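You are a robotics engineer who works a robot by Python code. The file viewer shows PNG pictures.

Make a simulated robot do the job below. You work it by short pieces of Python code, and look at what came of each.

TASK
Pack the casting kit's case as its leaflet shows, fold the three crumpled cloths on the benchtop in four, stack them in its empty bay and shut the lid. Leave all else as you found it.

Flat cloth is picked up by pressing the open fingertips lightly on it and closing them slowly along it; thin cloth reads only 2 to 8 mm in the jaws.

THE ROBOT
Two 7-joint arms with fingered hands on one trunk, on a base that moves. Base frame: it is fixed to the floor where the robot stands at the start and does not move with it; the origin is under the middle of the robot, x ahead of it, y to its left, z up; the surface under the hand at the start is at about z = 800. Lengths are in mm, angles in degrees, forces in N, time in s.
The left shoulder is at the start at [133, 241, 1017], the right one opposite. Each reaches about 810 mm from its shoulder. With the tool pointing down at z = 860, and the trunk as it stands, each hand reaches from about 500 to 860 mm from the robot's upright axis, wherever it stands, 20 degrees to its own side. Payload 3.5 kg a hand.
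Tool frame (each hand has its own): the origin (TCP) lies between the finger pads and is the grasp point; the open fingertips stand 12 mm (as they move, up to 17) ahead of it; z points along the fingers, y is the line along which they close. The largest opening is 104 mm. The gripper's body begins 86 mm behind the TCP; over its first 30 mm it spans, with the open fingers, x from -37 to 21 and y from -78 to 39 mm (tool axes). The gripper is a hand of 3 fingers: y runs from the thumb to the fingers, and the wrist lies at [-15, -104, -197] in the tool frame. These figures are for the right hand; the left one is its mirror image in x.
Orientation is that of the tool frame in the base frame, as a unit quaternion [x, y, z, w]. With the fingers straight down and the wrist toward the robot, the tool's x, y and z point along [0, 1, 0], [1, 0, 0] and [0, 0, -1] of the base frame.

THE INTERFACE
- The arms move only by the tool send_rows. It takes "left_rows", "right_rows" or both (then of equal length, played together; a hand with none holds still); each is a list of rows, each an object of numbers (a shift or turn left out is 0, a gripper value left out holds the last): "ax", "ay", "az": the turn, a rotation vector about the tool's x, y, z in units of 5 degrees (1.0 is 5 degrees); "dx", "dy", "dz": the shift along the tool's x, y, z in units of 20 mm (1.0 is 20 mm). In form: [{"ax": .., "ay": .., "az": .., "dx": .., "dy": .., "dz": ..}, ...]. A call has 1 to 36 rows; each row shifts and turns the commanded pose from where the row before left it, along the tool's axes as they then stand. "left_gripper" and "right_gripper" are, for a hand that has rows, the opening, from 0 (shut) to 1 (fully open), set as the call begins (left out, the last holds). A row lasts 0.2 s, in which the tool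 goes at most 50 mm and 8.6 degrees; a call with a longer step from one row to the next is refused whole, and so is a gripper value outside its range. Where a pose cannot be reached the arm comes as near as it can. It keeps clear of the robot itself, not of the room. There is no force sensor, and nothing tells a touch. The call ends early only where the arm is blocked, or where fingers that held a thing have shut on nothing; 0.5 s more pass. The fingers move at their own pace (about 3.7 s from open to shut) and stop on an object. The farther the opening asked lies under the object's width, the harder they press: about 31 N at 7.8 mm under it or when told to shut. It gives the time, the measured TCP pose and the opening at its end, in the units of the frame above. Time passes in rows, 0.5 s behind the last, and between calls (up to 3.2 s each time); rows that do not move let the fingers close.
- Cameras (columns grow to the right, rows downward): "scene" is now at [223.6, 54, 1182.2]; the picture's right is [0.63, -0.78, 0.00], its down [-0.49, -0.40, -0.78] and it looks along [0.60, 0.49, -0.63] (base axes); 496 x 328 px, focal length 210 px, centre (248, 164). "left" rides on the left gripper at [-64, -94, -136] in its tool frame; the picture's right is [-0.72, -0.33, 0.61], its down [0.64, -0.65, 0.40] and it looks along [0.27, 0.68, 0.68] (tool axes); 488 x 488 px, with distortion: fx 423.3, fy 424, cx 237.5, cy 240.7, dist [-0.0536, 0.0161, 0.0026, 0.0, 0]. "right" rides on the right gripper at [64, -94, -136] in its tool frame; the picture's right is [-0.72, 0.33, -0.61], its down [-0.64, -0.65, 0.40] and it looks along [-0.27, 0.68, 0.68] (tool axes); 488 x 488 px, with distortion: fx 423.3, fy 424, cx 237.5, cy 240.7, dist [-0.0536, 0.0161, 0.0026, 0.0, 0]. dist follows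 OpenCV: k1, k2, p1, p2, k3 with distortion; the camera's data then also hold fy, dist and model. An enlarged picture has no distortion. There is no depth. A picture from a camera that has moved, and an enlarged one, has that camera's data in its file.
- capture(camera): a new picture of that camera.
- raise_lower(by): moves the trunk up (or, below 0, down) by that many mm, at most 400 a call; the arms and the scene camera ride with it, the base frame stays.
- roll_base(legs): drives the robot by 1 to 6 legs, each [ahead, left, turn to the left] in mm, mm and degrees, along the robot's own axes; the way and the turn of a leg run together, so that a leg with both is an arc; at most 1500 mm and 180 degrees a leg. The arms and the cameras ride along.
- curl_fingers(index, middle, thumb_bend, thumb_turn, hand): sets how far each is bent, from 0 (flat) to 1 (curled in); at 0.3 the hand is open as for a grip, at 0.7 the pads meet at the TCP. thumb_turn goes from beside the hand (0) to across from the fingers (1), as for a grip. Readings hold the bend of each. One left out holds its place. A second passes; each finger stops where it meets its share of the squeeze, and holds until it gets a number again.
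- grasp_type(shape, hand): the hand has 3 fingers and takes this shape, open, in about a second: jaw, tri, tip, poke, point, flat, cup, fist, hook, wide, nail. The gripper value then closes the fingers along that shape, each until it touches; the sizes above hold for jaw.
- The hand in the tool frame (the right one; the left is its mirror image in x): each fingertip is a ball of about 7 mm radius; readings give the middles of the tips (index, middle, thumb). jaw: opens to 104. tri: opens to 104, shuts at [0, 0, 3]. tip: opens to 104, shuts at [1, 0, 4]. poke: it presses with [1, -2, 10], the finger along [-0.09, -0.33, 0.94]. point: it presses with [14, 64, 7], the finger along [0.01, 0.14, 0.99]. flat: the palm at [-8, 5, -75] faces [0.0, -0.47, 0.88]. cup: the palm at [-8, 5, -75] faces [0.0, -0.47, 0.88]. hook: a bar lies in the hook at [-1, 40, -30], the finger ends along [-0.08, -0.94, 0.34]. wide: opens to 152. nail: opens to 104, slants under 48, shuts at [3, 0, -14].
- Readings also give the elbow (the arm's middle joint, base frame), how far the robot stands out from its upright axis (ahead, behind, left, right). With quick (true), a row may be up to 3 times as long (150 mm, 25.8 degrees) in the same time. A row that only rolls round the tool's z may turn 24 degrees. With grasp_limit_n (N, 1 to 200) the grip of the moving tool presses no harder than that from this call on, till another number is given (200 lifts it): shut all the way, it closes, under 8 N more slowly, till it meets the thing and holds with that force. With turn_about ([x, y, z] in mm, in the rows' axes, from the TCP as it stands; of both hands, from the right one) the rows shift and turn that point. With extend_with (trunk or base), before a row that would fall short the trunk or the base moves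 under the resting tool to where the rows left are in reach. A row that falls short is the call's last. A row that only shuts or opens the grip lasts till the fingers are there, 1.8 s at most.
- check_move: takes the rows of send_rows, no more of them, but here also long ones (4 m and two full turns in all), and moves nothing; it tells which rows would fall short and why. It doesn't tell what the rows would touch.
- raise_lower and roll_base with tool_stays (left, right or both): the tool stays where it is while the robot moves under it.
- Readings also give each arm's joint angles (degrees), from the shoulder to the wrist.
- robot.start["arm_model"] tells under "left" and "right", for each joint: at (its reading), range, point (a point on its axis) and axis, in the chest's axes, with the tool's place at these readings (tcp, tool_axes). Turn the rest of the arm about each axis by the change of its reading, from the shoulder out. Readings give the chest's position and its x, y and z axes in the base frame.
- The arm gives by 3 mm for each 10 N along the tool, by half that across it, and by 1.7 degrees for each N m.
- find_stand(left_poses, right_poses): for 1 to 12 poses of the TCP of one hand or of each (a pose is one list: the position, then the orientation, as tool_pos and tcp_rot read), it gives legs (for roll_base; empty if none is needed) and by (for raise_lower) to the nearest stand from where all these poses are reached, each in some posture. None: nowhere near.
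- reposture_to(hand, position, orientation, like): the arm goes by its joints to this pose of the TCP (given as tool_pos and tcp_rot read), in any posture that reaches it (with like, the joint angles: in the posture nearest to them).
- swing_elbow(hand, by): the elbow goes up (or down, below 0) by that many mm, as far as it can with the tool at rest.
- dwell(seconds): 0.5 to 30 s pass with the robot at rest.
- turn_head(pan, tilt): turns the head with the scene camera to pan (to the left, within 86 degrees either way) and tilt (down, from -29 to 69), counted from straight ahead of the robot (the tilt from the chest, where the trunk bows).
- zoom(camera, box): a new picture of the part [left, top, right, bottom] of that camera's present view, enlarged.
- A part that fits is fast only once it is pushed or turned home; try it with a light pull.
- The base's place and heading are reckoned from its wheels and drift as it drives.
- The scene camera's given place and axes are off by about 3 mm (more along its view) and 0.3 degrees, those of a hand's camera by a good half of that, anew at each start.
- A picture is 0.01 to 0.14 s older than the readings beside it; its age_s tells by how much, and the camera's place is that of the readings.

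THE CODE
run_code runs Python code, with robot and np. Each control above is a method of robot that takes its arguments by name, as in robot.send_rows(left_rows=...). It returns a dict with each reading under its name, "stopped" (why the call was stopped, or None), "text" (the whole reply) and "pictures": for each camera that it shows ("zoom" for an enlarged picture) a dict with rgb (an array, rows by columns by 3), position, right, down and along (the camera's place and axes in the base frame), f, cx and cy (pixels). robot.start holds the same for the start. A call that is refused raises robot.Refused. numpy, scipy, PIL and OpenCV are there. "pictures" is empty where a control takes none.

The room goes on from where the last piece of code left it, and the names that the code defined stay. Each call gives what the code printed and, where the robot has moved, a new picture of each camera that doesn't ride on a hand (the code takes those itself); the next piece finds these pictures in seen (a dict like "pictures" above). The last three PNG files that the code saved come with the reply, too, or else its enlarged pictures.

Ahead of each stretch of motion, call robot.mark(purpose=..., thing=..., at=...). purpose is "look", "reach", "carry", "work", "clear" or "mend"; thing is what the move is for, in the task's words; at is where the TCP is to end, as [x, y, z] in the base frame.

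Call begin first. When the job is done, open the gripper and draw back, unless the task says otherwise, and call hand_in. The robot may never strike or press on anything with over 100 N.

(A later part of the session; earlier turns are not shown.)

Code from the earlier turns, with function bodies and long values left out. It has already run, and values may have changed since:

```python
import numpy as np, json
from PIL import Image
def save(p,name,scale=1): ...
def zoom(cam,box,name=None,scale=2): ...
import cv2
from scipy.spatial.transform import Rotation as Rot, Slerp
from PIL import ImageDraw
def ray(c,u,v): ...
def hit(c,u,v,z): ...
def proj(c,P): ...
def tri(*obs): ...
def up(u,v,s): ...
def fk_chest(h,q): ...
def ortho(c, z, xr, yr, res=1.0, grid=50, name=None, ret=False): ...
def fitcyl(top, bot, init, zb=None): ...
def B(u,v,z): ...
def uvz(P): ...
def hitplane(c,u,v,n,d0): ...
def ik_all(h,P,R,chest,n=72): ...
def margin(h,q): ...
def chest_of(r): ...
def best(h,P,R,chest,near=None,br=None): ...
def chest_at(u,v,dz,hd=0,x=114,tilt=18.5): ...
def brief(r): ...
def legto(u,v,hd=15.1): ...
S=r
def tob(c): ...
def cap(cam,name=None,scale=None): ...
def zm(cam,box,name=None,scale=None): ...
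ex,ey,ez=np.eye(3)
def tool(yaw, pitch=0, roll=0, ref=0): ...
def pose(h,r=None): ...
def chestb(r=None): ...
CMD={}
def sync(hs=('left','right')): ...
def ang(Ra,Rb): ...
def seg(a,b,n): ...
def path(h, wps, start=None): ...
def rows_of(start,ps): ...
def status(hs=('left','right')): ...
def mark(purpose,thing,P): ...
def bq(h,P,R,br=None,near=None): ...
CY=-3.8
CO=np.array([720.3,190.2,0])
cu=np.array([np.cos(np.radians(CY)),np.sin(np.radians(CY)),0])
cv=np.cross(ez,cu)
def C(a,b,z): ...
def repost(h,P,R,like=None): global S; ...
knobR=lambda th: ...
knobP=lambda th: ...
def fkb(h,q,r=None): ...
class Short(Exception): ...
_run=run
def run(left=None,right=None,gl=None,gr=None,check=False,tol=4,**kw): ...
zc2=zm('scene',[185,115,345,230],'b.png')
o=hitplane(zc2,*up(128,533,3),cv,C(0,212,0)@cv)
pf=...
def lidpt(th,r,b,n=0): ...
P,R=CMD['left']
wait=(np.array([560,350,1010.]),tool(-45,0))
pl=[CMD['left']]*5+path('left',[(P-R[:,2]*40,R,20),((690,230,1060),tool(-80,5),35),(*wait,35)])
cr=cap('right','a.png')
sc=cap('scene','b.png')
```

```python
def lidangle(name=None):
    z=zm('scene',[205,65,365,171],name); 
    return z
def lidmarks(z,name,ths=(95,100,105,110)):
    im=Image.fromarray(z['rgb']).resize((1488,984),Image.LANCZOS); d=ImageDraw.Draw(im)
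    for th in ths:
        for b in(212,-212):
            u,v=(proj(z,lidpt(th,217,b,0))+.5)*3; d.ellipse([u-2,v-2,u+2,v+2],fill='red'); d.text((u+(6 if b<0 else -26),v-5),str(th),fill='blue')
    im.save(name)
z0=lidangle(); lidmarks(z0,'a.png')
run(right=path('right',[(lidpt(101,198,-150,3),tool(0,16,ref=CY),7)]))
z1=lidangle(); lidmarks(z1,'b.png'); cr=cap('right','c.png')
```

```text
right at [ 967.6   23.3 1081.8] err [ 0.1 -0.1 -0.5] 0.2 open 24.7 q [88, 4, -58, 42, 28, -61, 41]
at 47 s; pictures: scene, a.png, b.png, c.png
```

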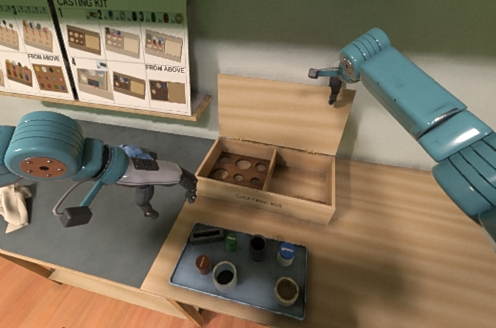

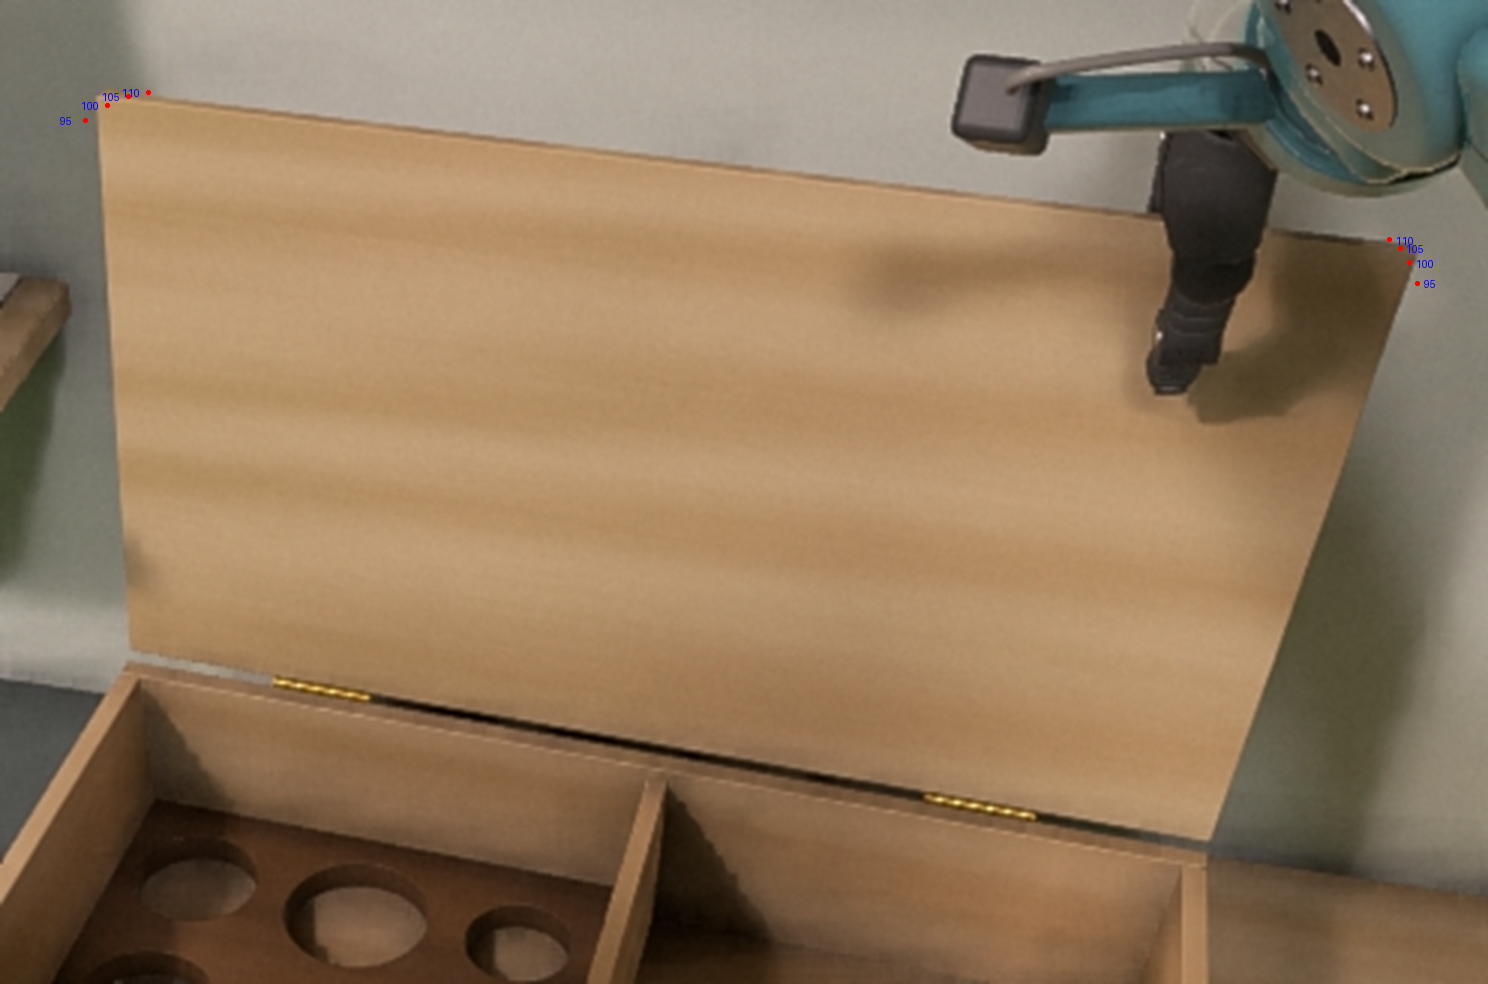

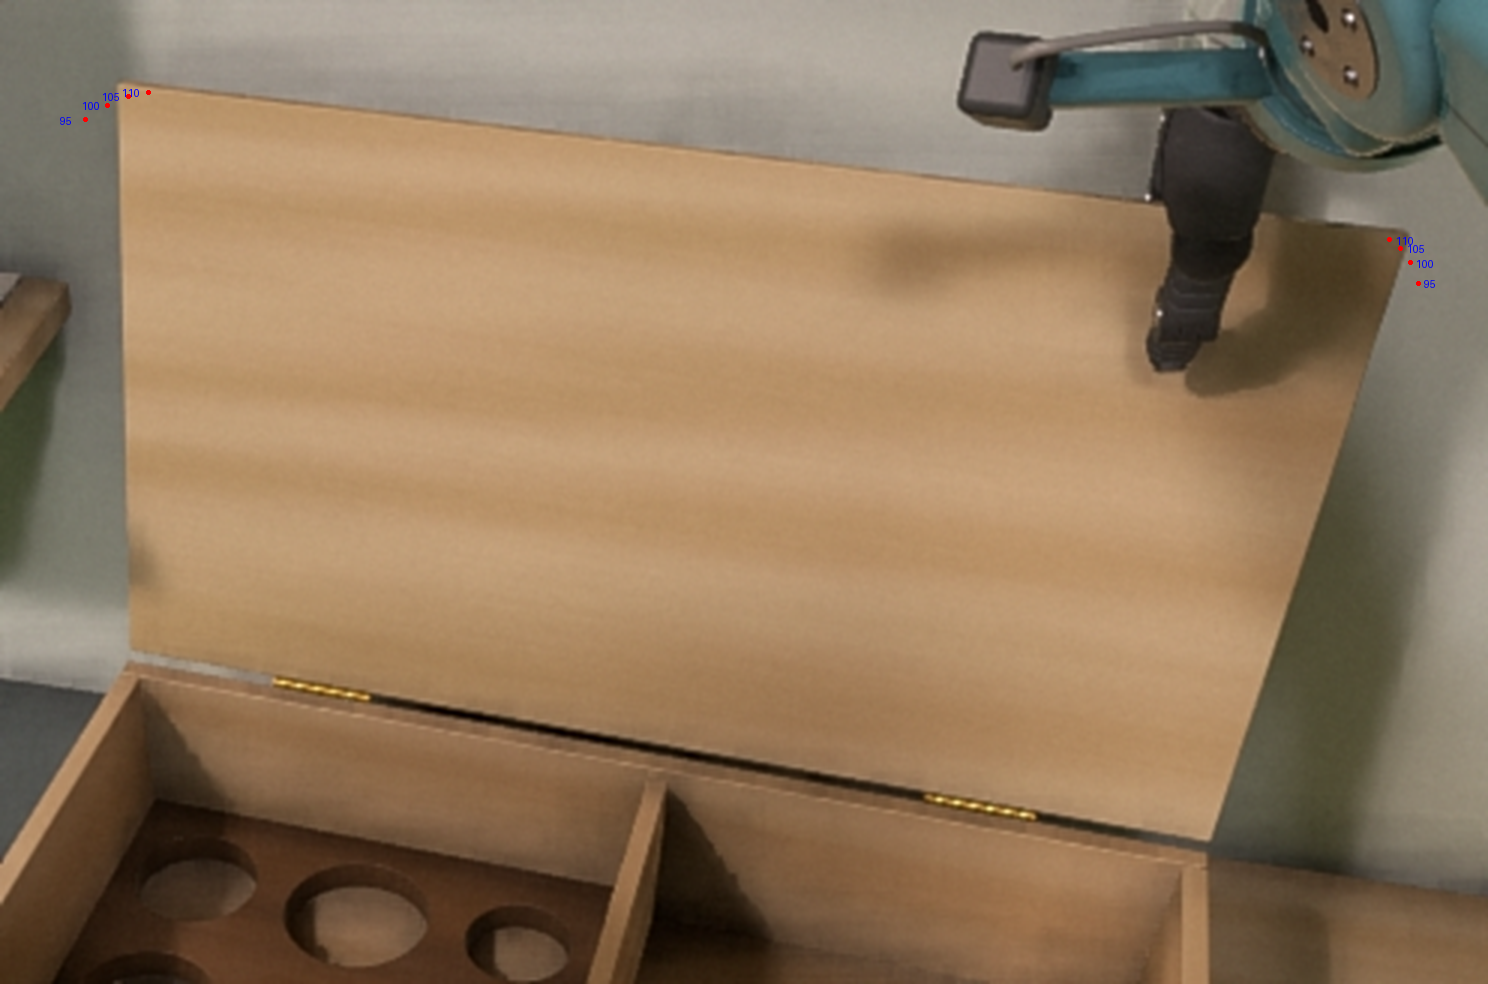

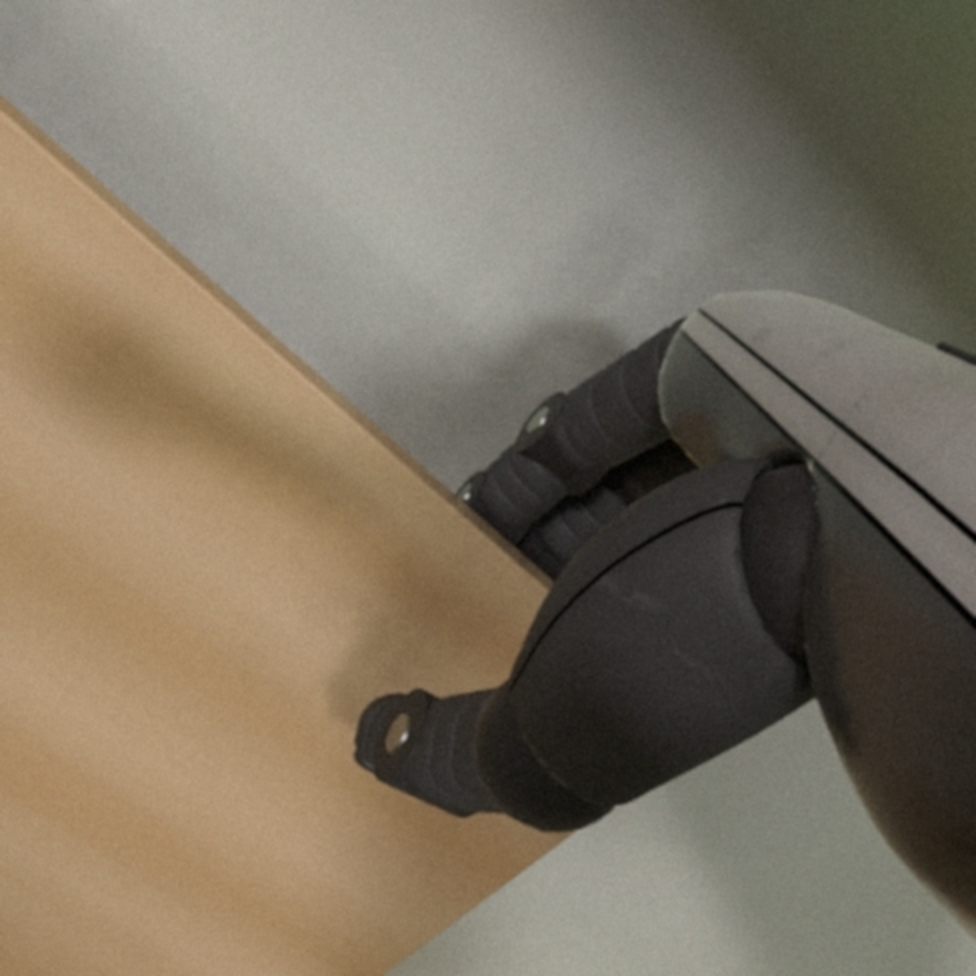

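```python
def rect(c,O,a,b,ar,br,res=0.25,grid=10,name=None,lab=None,draw=None):
    # picture of the plane O + s*a + t*b ; s to the right, t downward
    ss=np.arange(ar[0],ar[1],res*np.sign(ar[1]-ar[0])); ts=np.arange(br[0],br[1],res*np.sign(br[1]-br[0]))
    T,Sg=np.meshgrid(ts,ss,indexing='ij'); P=np.asarray(O,float)+Sg[...,None]*a+T[...,None]*b
    out=np.zeros(T.shape+(3,),np.uint8)
    for cc in (c if isinstance(c,list) else [c]):
        uv=np.nan_to_num(proj(cc,P),nan=-99).astype(np.float32); H,W=cc['rgb'].shape[:2]
        im=cv2.remap(np.ascontiguousarray(cc['rgb']).astype(np.uint8),uv[...,0],uv[...,1],cv2.INTER_CUBIC,borderMode=cv2.BORDER_REPLICATE)
        m=(uv[...,0]>=0)&(uv[...,0]<=W-1)&(uv[...,1]>=0)&(uv[...,1]<=H-1); out[m]=im[m]
    im=Image.fromarray(out); d=ImageDraw.Draw(im,'RGBA'); lab=lab or grid
    px=lambda s,t:(abs(s-ar[0])/res if (s-ar[0])*(ar[1]-ar[0])>=0 else -abs(s-ar[0])/res, abs(t-br[0])/res if (t-br[0])*(br[1]-br[0])>=0 else -abs(t-br[0])/res)
    if grid:
        for s in np.arange(np.ceil(min(ar)/grid)*grid,max(ar),grid):
            u=px(s,br[0])[0]; d.line([(u,0),(u,im.height)],fill=(255,255,0,60))
            if s%lab==0: d.text((u+2,2),'%d'%s,fill=(255,255,0,255),stroke_width=1,stroke_fill='black')
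        for t in np.arange(np.ceil(min(br)/grid)*grid,max(br),grid):
            v=px(ar[0],t)[1]; d.line([(0,v),(im.width,v)],fill=(255,255,0,60))
            if t%lab==0: d.text((2,v-11),'%d'%t,fill=(255,255,0,255),stroke_width=1,stroke_fill='black')
    if draw: draw(d,px)
    if name: im.save(name)
    return im,out
def gain(c,g=0.6):
    c=dict(c); c['rgb']=(255*(np.asarray(c['rgb'])/255.)**g).astype(np.uint8); return c
zh=zm('scene',[120,160,205,225]); P,R=pose('left'); print(R.T@(zh['position']-P),S['left_fingertips'])
rect(gain(zh),P,R[:,1],R[:,2],(-110,90),(-140,25),res=0.2,name='a.png')
zi=zm('scene',[196,135,282,192],'b.png')
rect(gain(zi,.7),C(0,0,824),cv,cu,(220,-10),(220,40),res=0.2,name='c.png');
```

```text
[-295.53   -5.1  -370.38] [[-6.0, 36.6, 3.6], [11.0, 37.0, 3.9], [0.8, -37.1, 2.6]]
at 47 s; pictures: a.png, b.png, c.png
```

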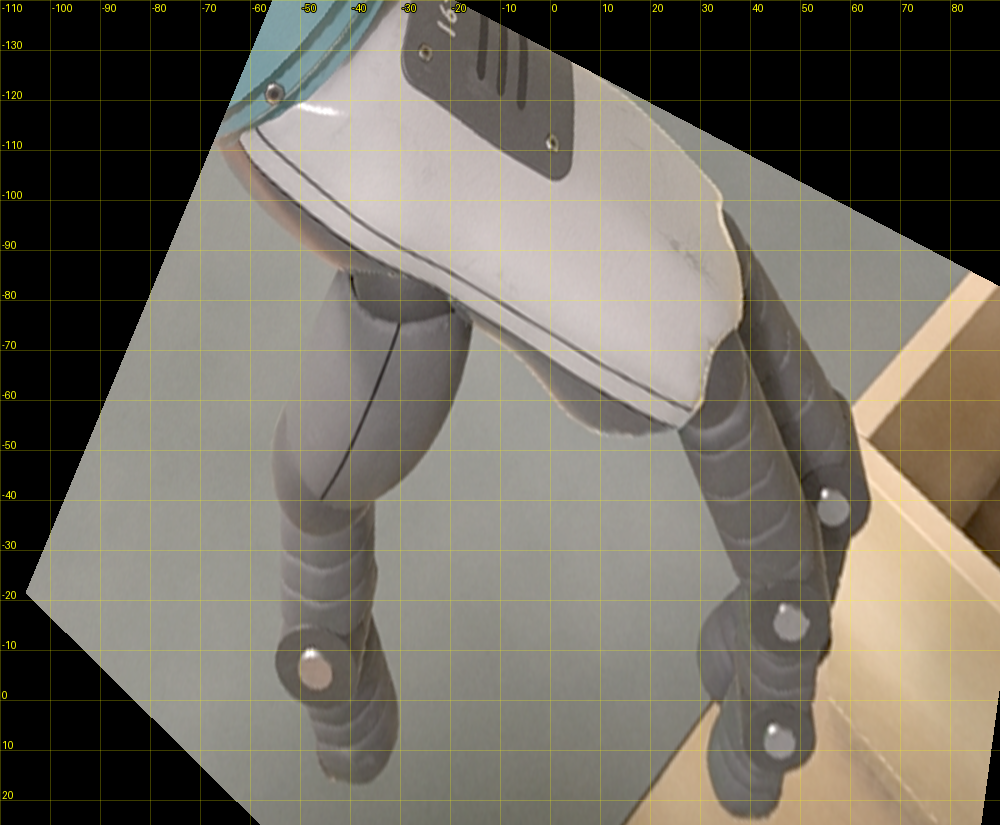

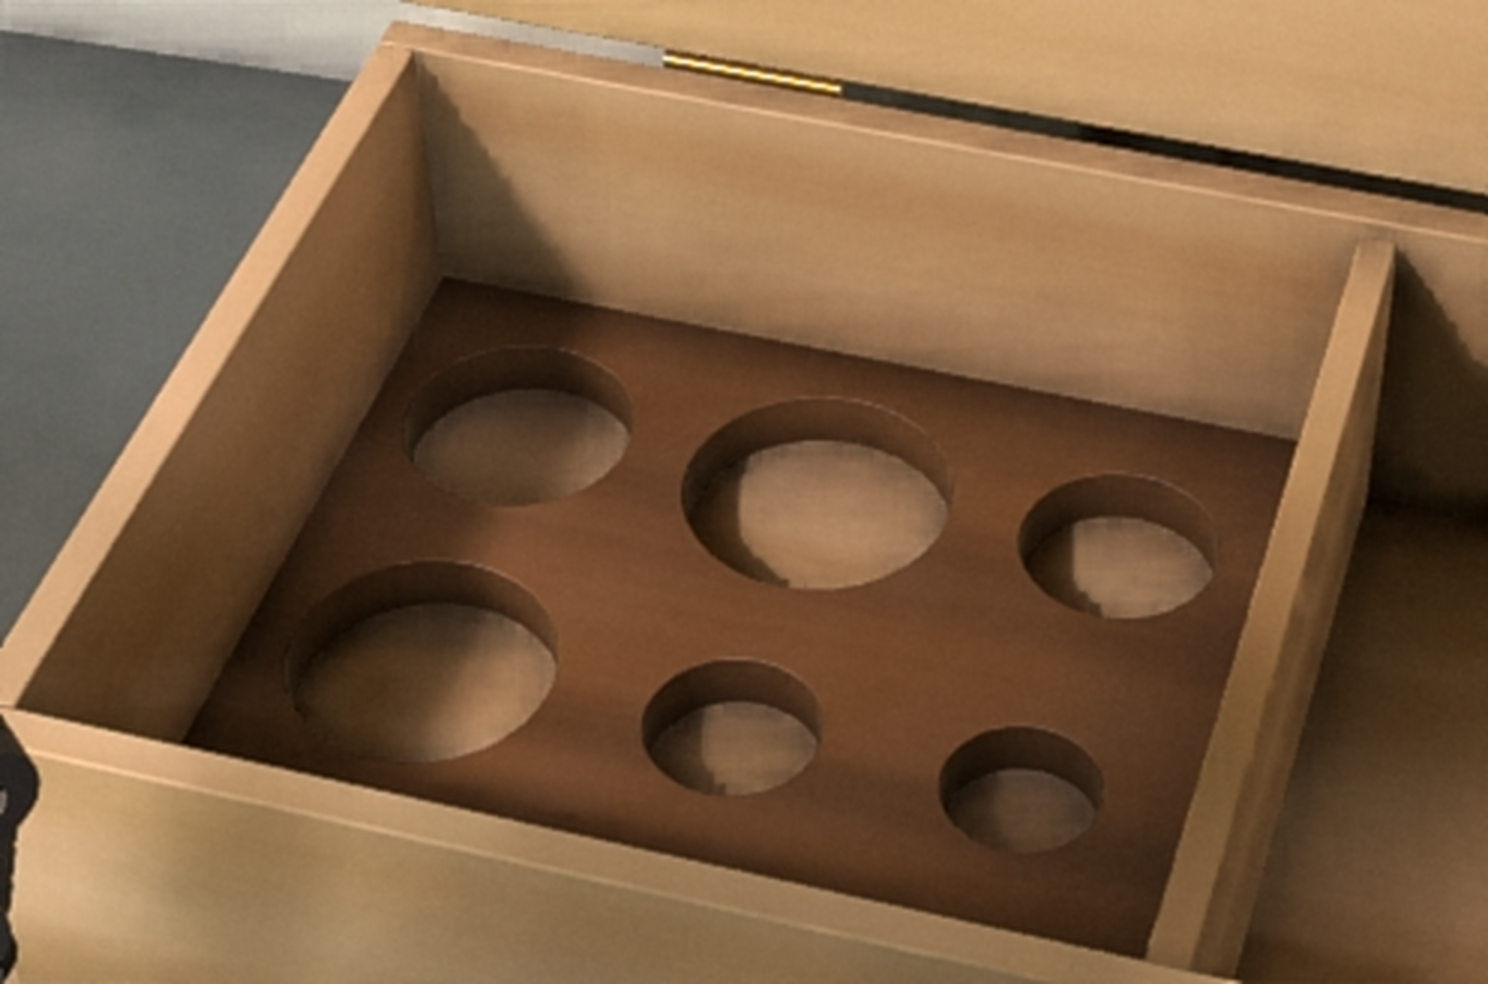

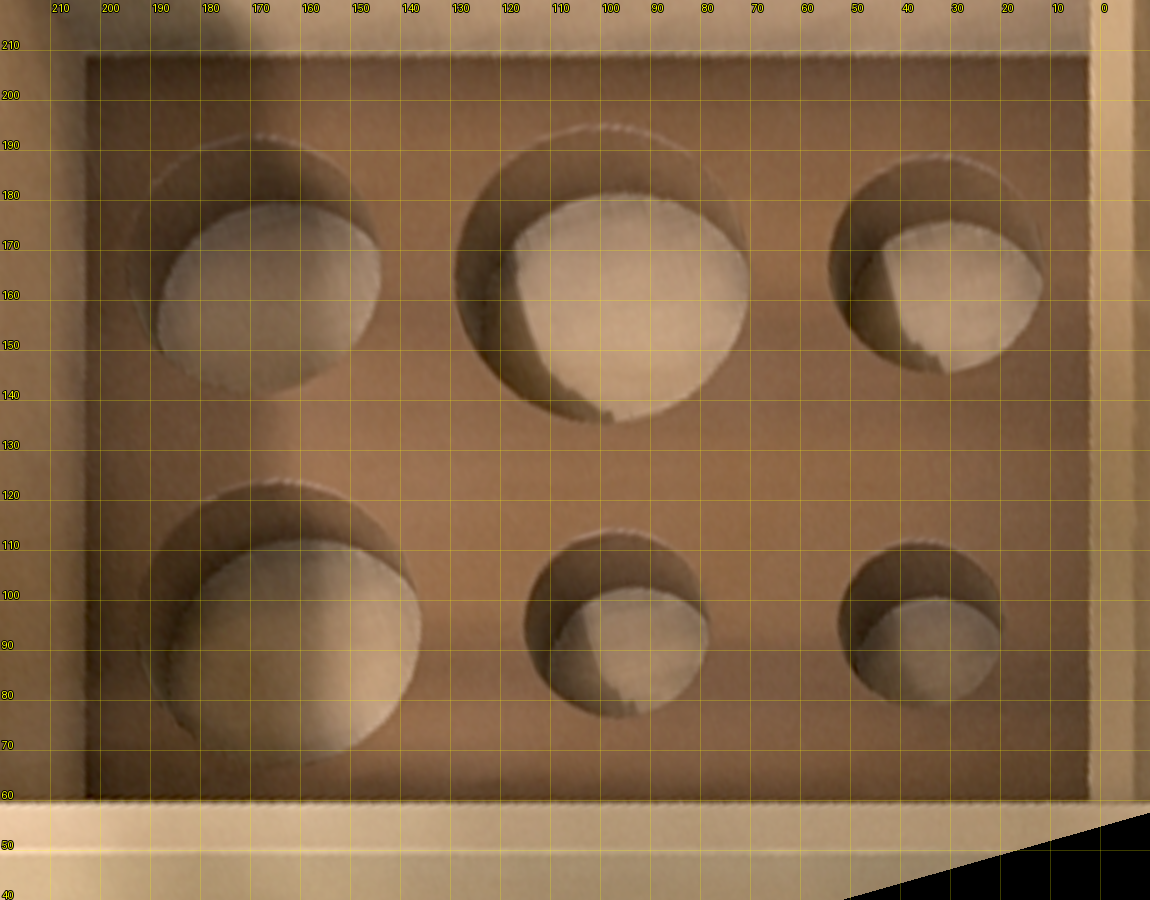

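```python
parkR=(np.array([600,-130,1000.]),tool(20,10))
pr=path('right',[(lidpt(104,203,-150,3),tool(0,17,ref=CY),6),(lidpt(104,240,-150,3),tool(0,20,ref=CY),9),(lidpt(96,262,-150,3),tool(0,22,ref=CY),20),((760,-60,1110),tool(10,15),40),(*parkR,40)])
run(right=pr,check=True)
mark('clear',"case's lid",parkR[0])
run(right=pr)
z1=lidangle(); lidmarks(z1,'a.png')
cl=cap('left','b.png'); zt=zm('scene',[165,215,315,322],'c.png')
```

```text
22 rows: right hand would fall short: row 22 (row 22: joint 4 at its end (1 is at the shoulder); short by 28.0 mm and 1.0 degrees; the last pose is in reach with the trunk moved by 50.0 mm; with extend_with the robot looks for a place from which the rows are in reach)
right at [ 622.1 -121.  1014. ] err [22.1  9.  14. ] 1.5 open 24.7 q [52, 78, -51, 144, 44, -63, 50]
['right hand out of reach, approached as far as the arm can: row 22 (row 22: joint 4 at its end (1 is at the shoulder); short by 28.0 mm and 1.0 degrees)', "right joints allow a turn about the tool's z of: [0.0, -230.0]"]
Traceback (most recent call last):
  File "code28", line 6, in <module>
    run(right=pr)
    ~~~^^^^^^^^^^
  File "code20", line 10, in run
    print([l for l in S['text'].split('\n') if ':' not in l[:32] or 'short' in l]); raise Short(h+' off its aim')
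                                                                                    ^^^^^^^^^^^^^^^^^^^^^^^^^^^^^
Short: right off its aim
at 52 s; pictures: scene
```

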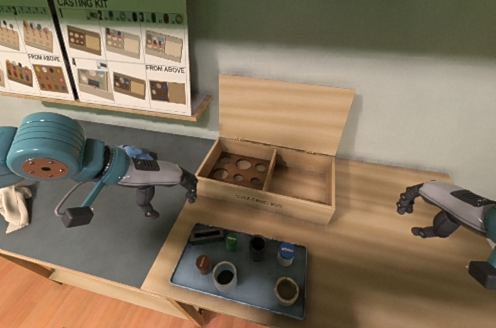

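```python
sync(['right'])
def chk(left=None,right=None):
    ps={h:list(p) for h,p in(('left',left),('right',right)) if p}
    n=max(len(p) for p in ps.values())
    for h in ps: ps[h]+=[ps[h][-1]]*(n-len(ps[h]))
    k=int(np.ceil(n/36)); idx=sorted(set(list(range(k-1,n,k))+[n-1]))
    t=robot.check_move(**{h+'_rows':rows_of(CMD[h],[ps[h][i] for i in idx]) for h in ps})['text']
    return 'every row is in reach' in t, '%d rows: '%n+'\n'.join(l for l in t.split('\n') if 'fingertips at' not in l)
def run(left=None,right=None,gl=None,gr=None,check=False,tol=4,nochk=False,**kw):
    if (left or right) and not nochk:
        ok,t=chk(left,right)
        if check: print(t); return ok
        if not ok: raise Short('not sent: '+t)
    ok=_run(left,right,gl,gr,False,**kw)
    if not ok: raise Short(S['stopped'])
    for h,p in(('left',left),('right',right)):
        if p and np.linalg.norm(pose(h)[0]-CMD[h][0])>tol:
            print([l for l in S['text'].split('\n') if ':' not in l[:32] or 'short' in l]); raise Short(h+' off its aim')
z1=lidangle(); lidmarks(z1,'a.png')
cl=cap('left','b.png'); zt=zm('scene',[165,215,315,322],'c.png')
```

```text
at 52 s; pictures: a.png, b.png, c.png
```

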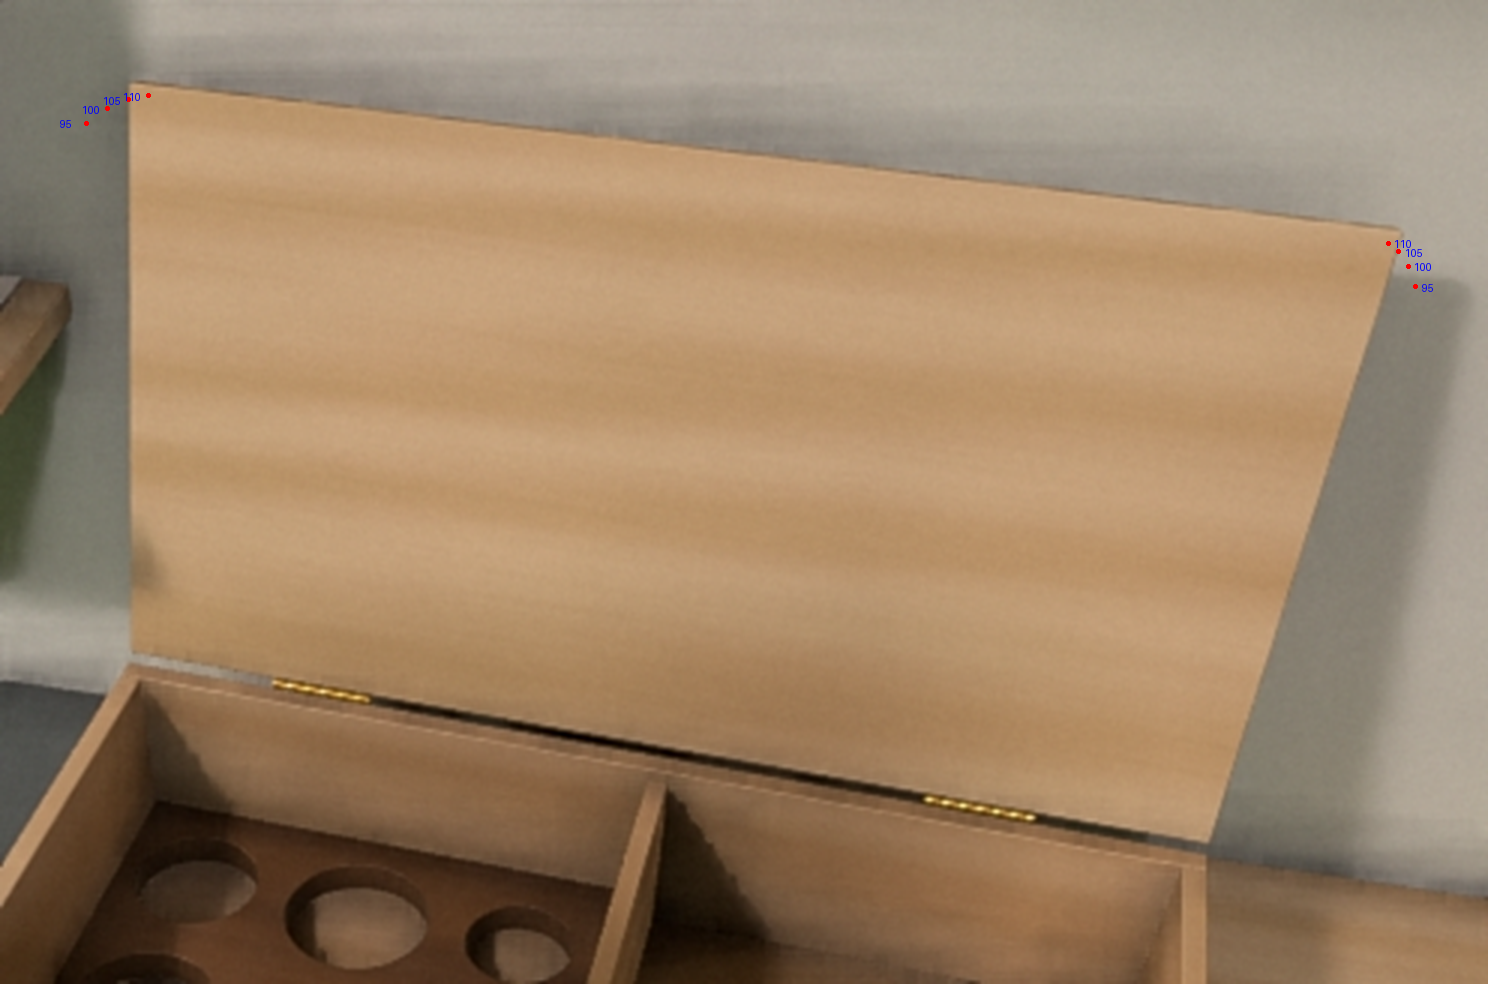

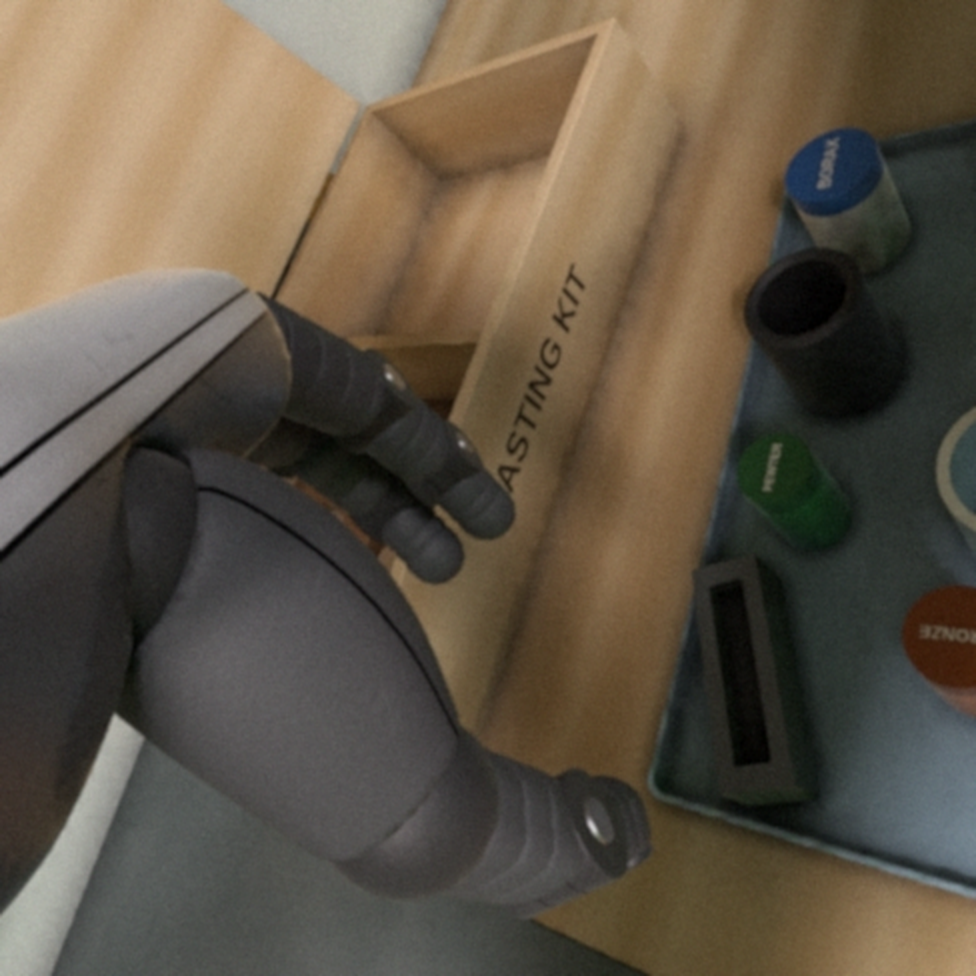

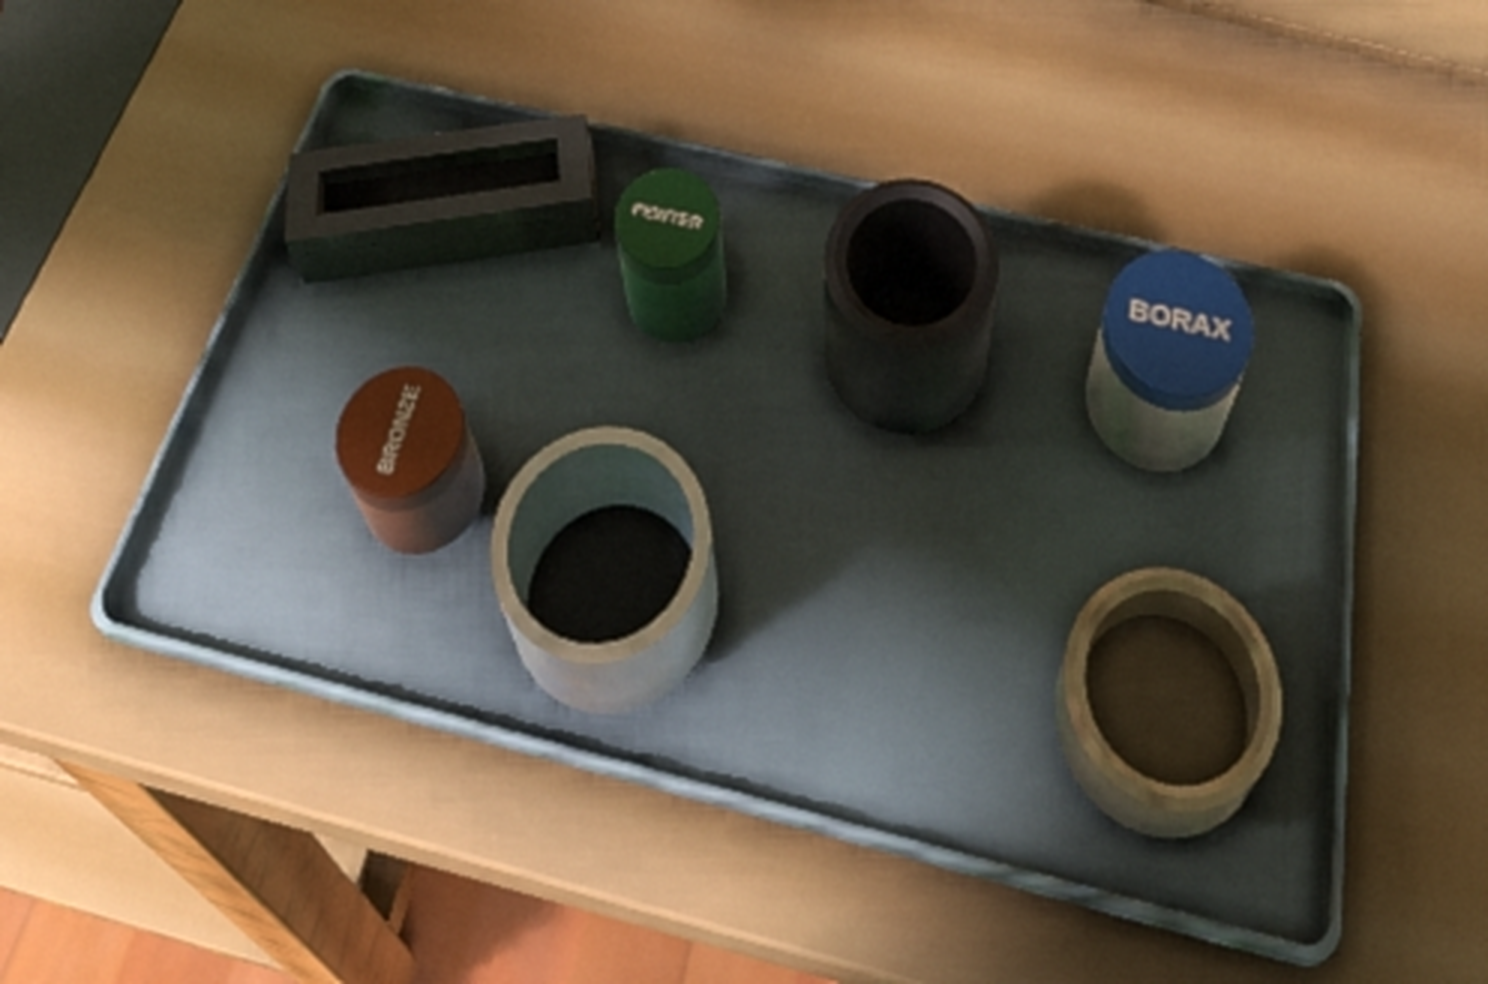

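```python
clw=cl
zlw=zm('left',[330,50,488,230],'a.png'); zlw2=zm('left',[310,230,488,410],'b.png')
D2={
'red':([(zt,3,[(336,440),(405,366),(466,425),(398,500)])],[(zt,3,[(415,553),(484,490),(380,540)])],[512,297,17,850,805]),
'green':([(zt,3,[(616,222),(668,168),(720,217),(668,268)])],[(zt,3,[(678,341),(727,292),(640,326)])],[581,243,15,856,805]),
'black':([(zt,3,[(825,265),(912,179),(999,262),(912,349)])],[(zt,3,[(905,432),(840,400),(975,395)])],[579,173,23,868,805]),
'borax':([(zt,3,[(1103,322),(1178,250),(1254,326),(1180,398)])],[(zt,3,[(1163,471),(1087,395),(1220,440)])],[581,100,20,862,805]),
'flask':([(zt,3,[(492,555),(608,426),(713,530),(596,662)])],[(zt,3,[(610,715),(718,600),(680,683),(550,695)])],[499,238,28,850,805]),
'dish':([(zt,3,[(1063,680),(1165,567),(1282,695),(1180,800)])],[(zt,3,[(1165,837),(1058,715),(1095,805),(1225,818)])],[504,92,26,835,805])}
for n,(t,b,i) in D2.items(): print(n,fitcyl(t,b,i,zb=804))
for a in [(288,152),(585,115),(595,198),(286,241)]: print(hit(zt,*up(*a,3),833))
for n,a,b in [('m1',(288,152),(721,797)),('m2',(585,115),(694,568)),('m3',(595,198),(755,557)),('BORAX B',(1130,321),(829,190)),('X',(1231,341),(841,140)),('P',(631,215),(775,491))]:
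    print(n,tri((zt,*up(*a,3)),(clw,*up(*b,2))))
print('FRtop',tri((clw,*up(613,17,2)),(sc,*up(1006,628,3))))
```

```text
red (array([516.04, 294.37,  17.28, 845.45, 804.  ]), np.float64(0.10099055641106247))
green (array([585.12, 238.62,  14.89, 853.84, 804.  ]), np.float64(0.16516240925059478))
black (array([582.53, 168.1 ,  24.03, 863.3 , 804.  ]), np.float64(0.32429171256971756))
borax (array([584.11,  93.91,  20.47, 856.09, 804.  ]), np.float64(0.39830302991322597))
flask (array([499.96, 233.21,  28.05, 850.53, 804.  ]), np.float64(0.26913535248180054))
dish (array([501.81,  86.59,  26.42, 838.16, 804.  ]), np.float64(1.0968382193370694))
[590.31 360.77 833.  ]
[620.84 276.08 833.  ]
[595.62 265.3  833.  ]
[563.95 350.22 833.  ]
m1 (array([589.53, 361.54, 830.3 ]), [1.8, 1.8])
m2 (array([618.38, 275.52, 833.96]), [1.8, 1.8])
m3 (array([596.18, 266.39, 827.16]), [1.9, 1.9])
BORAX B (array([579.67, 107.24, 856.55]), [1.7, 1.7])
X (array([578.79,  80.12, 857.12]), [2.5, 2.5])
P (array([580.51, 248.72, 855.34]), [2.1, 2.1])
FRtop (array([706.29, -21.19, 888.35]), [2.3, 2.3])
at 52 s; pictures: a.png, b.png
```

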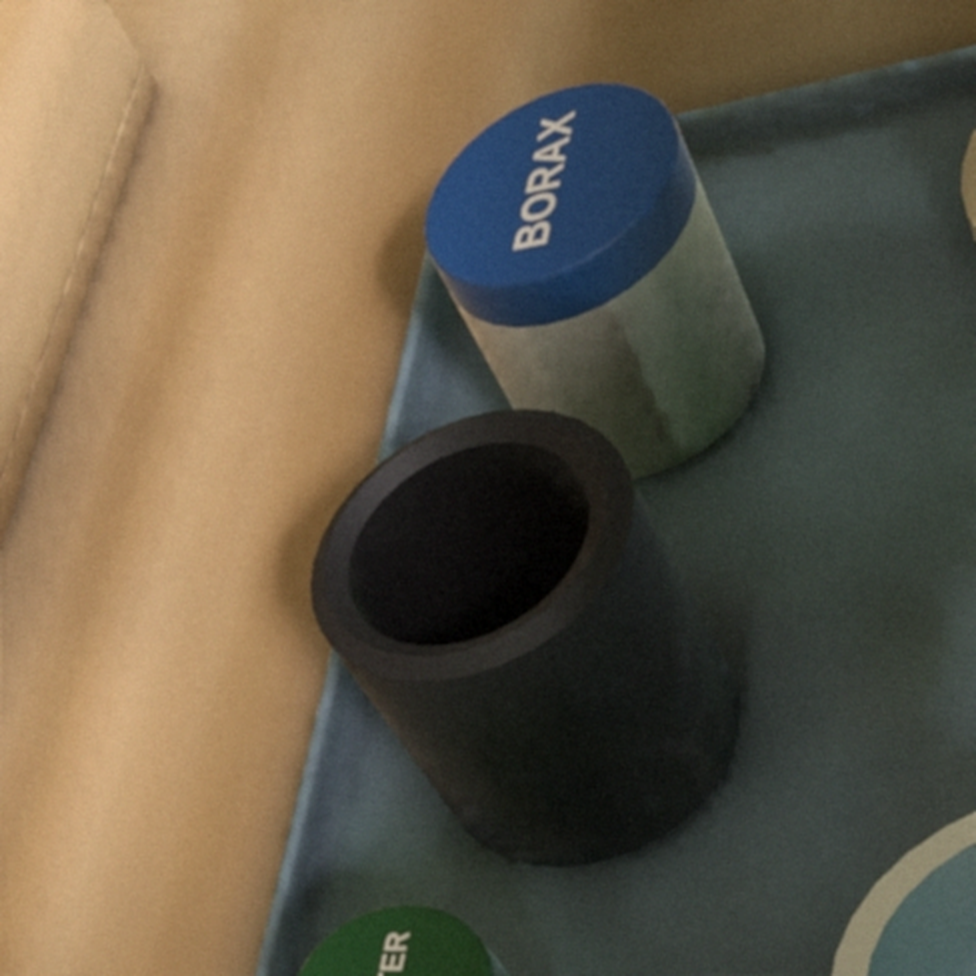

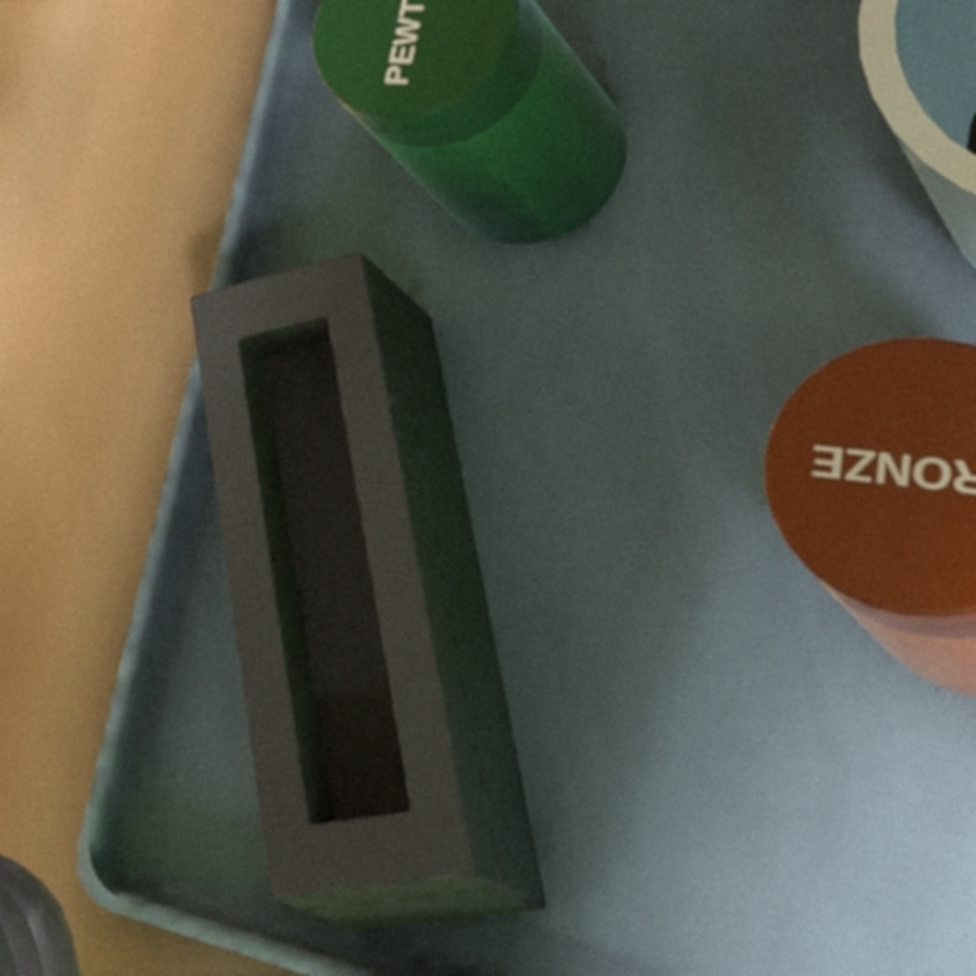

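```python
ZT=804.; ZI=824.; ZF=810.
IT={'flask':dict(p=(499,233.5),r=28,h=46.5),'black':dict(p=(581.5,168.5),r=24,h=59),'borax':dict(p=(583,94.5),r=20.3,h=52),
    'dish':dict(p=(501,87),r=26.5,h=34),'red':dict(p=(515,294.5),r=17.2,h=42),'green':dict(p=(584,239),r=15,h=50)}
HO={'black':[167,169.5,25.5],'flask':[165.3,99.7,29.6],'borax':[167,33,21.8],'dish':[95,164.3,28.4],'red':[95.3,96.7,18.7],'green':[95,36,16.7]}
def Pit(t,ref=CY): b=np.radians(ref); return Rot.from_rotvec(-np.array([-np.sin(b),np.cos(b),0])*np.radians(t)).as_matrix()
def Rz(a): return Rot.from_euler('z',a,degrees=True).as_matrix()
def circle(c,n,r,k=120):
    n=np.asarray(n,float); a=np.cross(n,[0.3,1,0.1]); a/=np.linalg.norm(a); b=np.cross(n,a); t=np.linspace(0,2*np.pi,k)
    return np.asarray(c,float)+r*(np.outer(np.cos(t),a)+np.outer(np.sin(t),b))
def overlay(c,curves,name,scale=2,g=0.8):
    im=Image.fromarray(gain(c,g)['rgb']); im=im.resize((im.width*scale,im.height*scale),Image.LANCZOS); d=ImageDraw.Draw(im)
    for pts,col in curves:
        for u,v in np.nan_to_num((proj(c,pts)+.5)*scale,nan=-9): d.ellipse([u-1,v-1,u+1,v+1],fill=col)
    if name: im.save(name)
    return im
def zat(cam,P,rad,base=None):
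    # enlarged picture round the point P, rad mm to each side
    c=base or tob(robot.capture(camera=cam)['pictures'][cam]); u,v=proj(c,P); s=rad*c['f']/((np.asarray(P)-c['position'])@c['along']); H,W=c['rgb'].shape[:2]
    sx=s*W/H; u=np.clip(u,sx,W-sx) if sx<W/2 else W/2; v=np.clip(v,s,H-s) if s<H/2 else H/2
    return zm(cam,[max(0,u-sx),max(0,v-s),min(W,u+sx),min(H,v+s)])
def grip_pose(n,R,depth):
    it=IT[n]; c=np.array([*it['p'],ZT+it['h']-depth]); return c-R@np.array([1.6,0,3.5]),R
def itemcurves(n):
    it=IT[n]; return [(circle([*it['p'],ZT+it['h']],ez,it['r']),'red'),(circle([*it['p'],ZT],ez,it['r']),'yellow')]
Rg=tool(-50,4,ref=-10); G=grip_pose('flask',Rg,10)
pre=(G[0]+[12,0,42],Rg)
print(bq('left',*pre,-1),bq('left',*G,-1))
pl=path('left',[((540,260,935),Rg,30),(*pre,20)])
bt=Rg.T@(np.array([*IT['flask']['p'],ZT])-G[0]); Rp=Pit(8)@Rz(10+CY)@Rg; Pp=C(*HO['flask'][:2],ZF+4)-Rp@bt
print(bq('left',Pp,Rp,-1),bq('left',Pp+[0,0,90],Rp,-1))
run(pl+path('left',[G,(G[0]+[10,0,35],Rg),(G[0]+[50,5,85],Rg),((700,260,965),Rp),(Pp+[-30,0,105],Rp),(Pp+[0,0,30],Rp),(Pp,Rp)],pl[-1]),check=True)
mark('reach','flask',G[0])
run(pl,gl=78)
cl=cap('left'); overlay(cl,itemcurves('flask')+itemcurves('black')+itemcurves('borax')+itemcurves('dish'),'a.png')
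```

```text
(array([  -7.,   -3.,   -8.,  143.,   25., -101.,  -44.]), 1, 241) (array([-14.,  -2.,  -7., 139.,  25., -91., -49.]), 5, 260)
(array([ 66.,  18., -59.,  43.,  83., -43., -51.]), 41, 561) (array([ 86.,  28., -90.,  57., 103., -37., -37.]), 51, 538)
25 rows: every row is in reach
left at [509.9 232.5 884.9] err [ 0.5 -0.2 -1. ] 0.2 open 76.1 q [46, 57, -75, 143, 32, -58, 25]
at 54 s; pictures: scene, a.png
```

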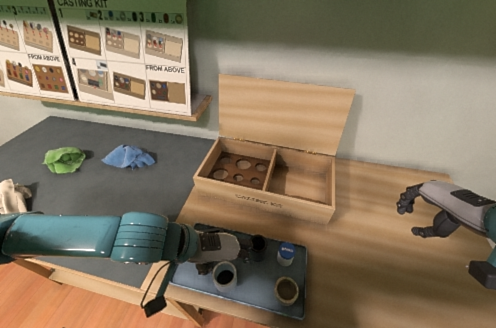

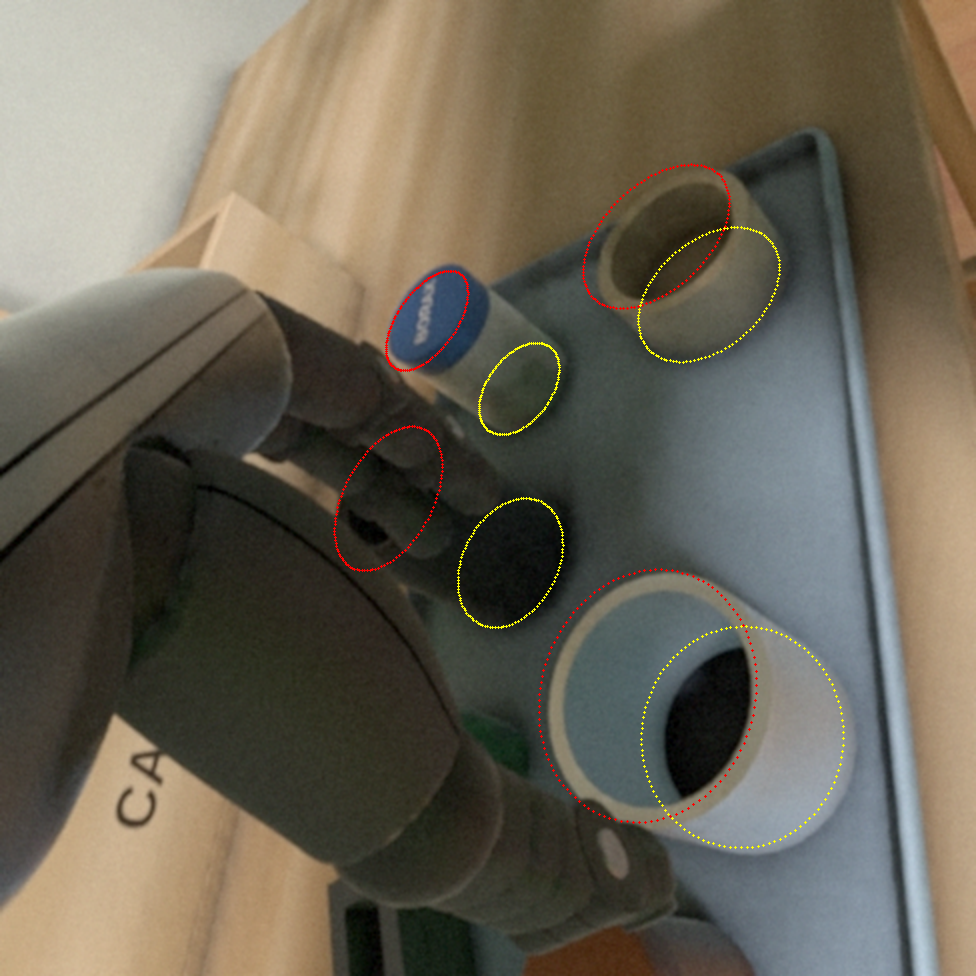

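```python
clf=cl
f1=zm('left',[260,270,440,450],'a.png'); f2=zm('left',[90,70,300,280],'b.png'); f3=zm('left',[270,40,430,200],'c.png')
```

```text
at 54 s; pictures: a.png, b.png, c.png
```

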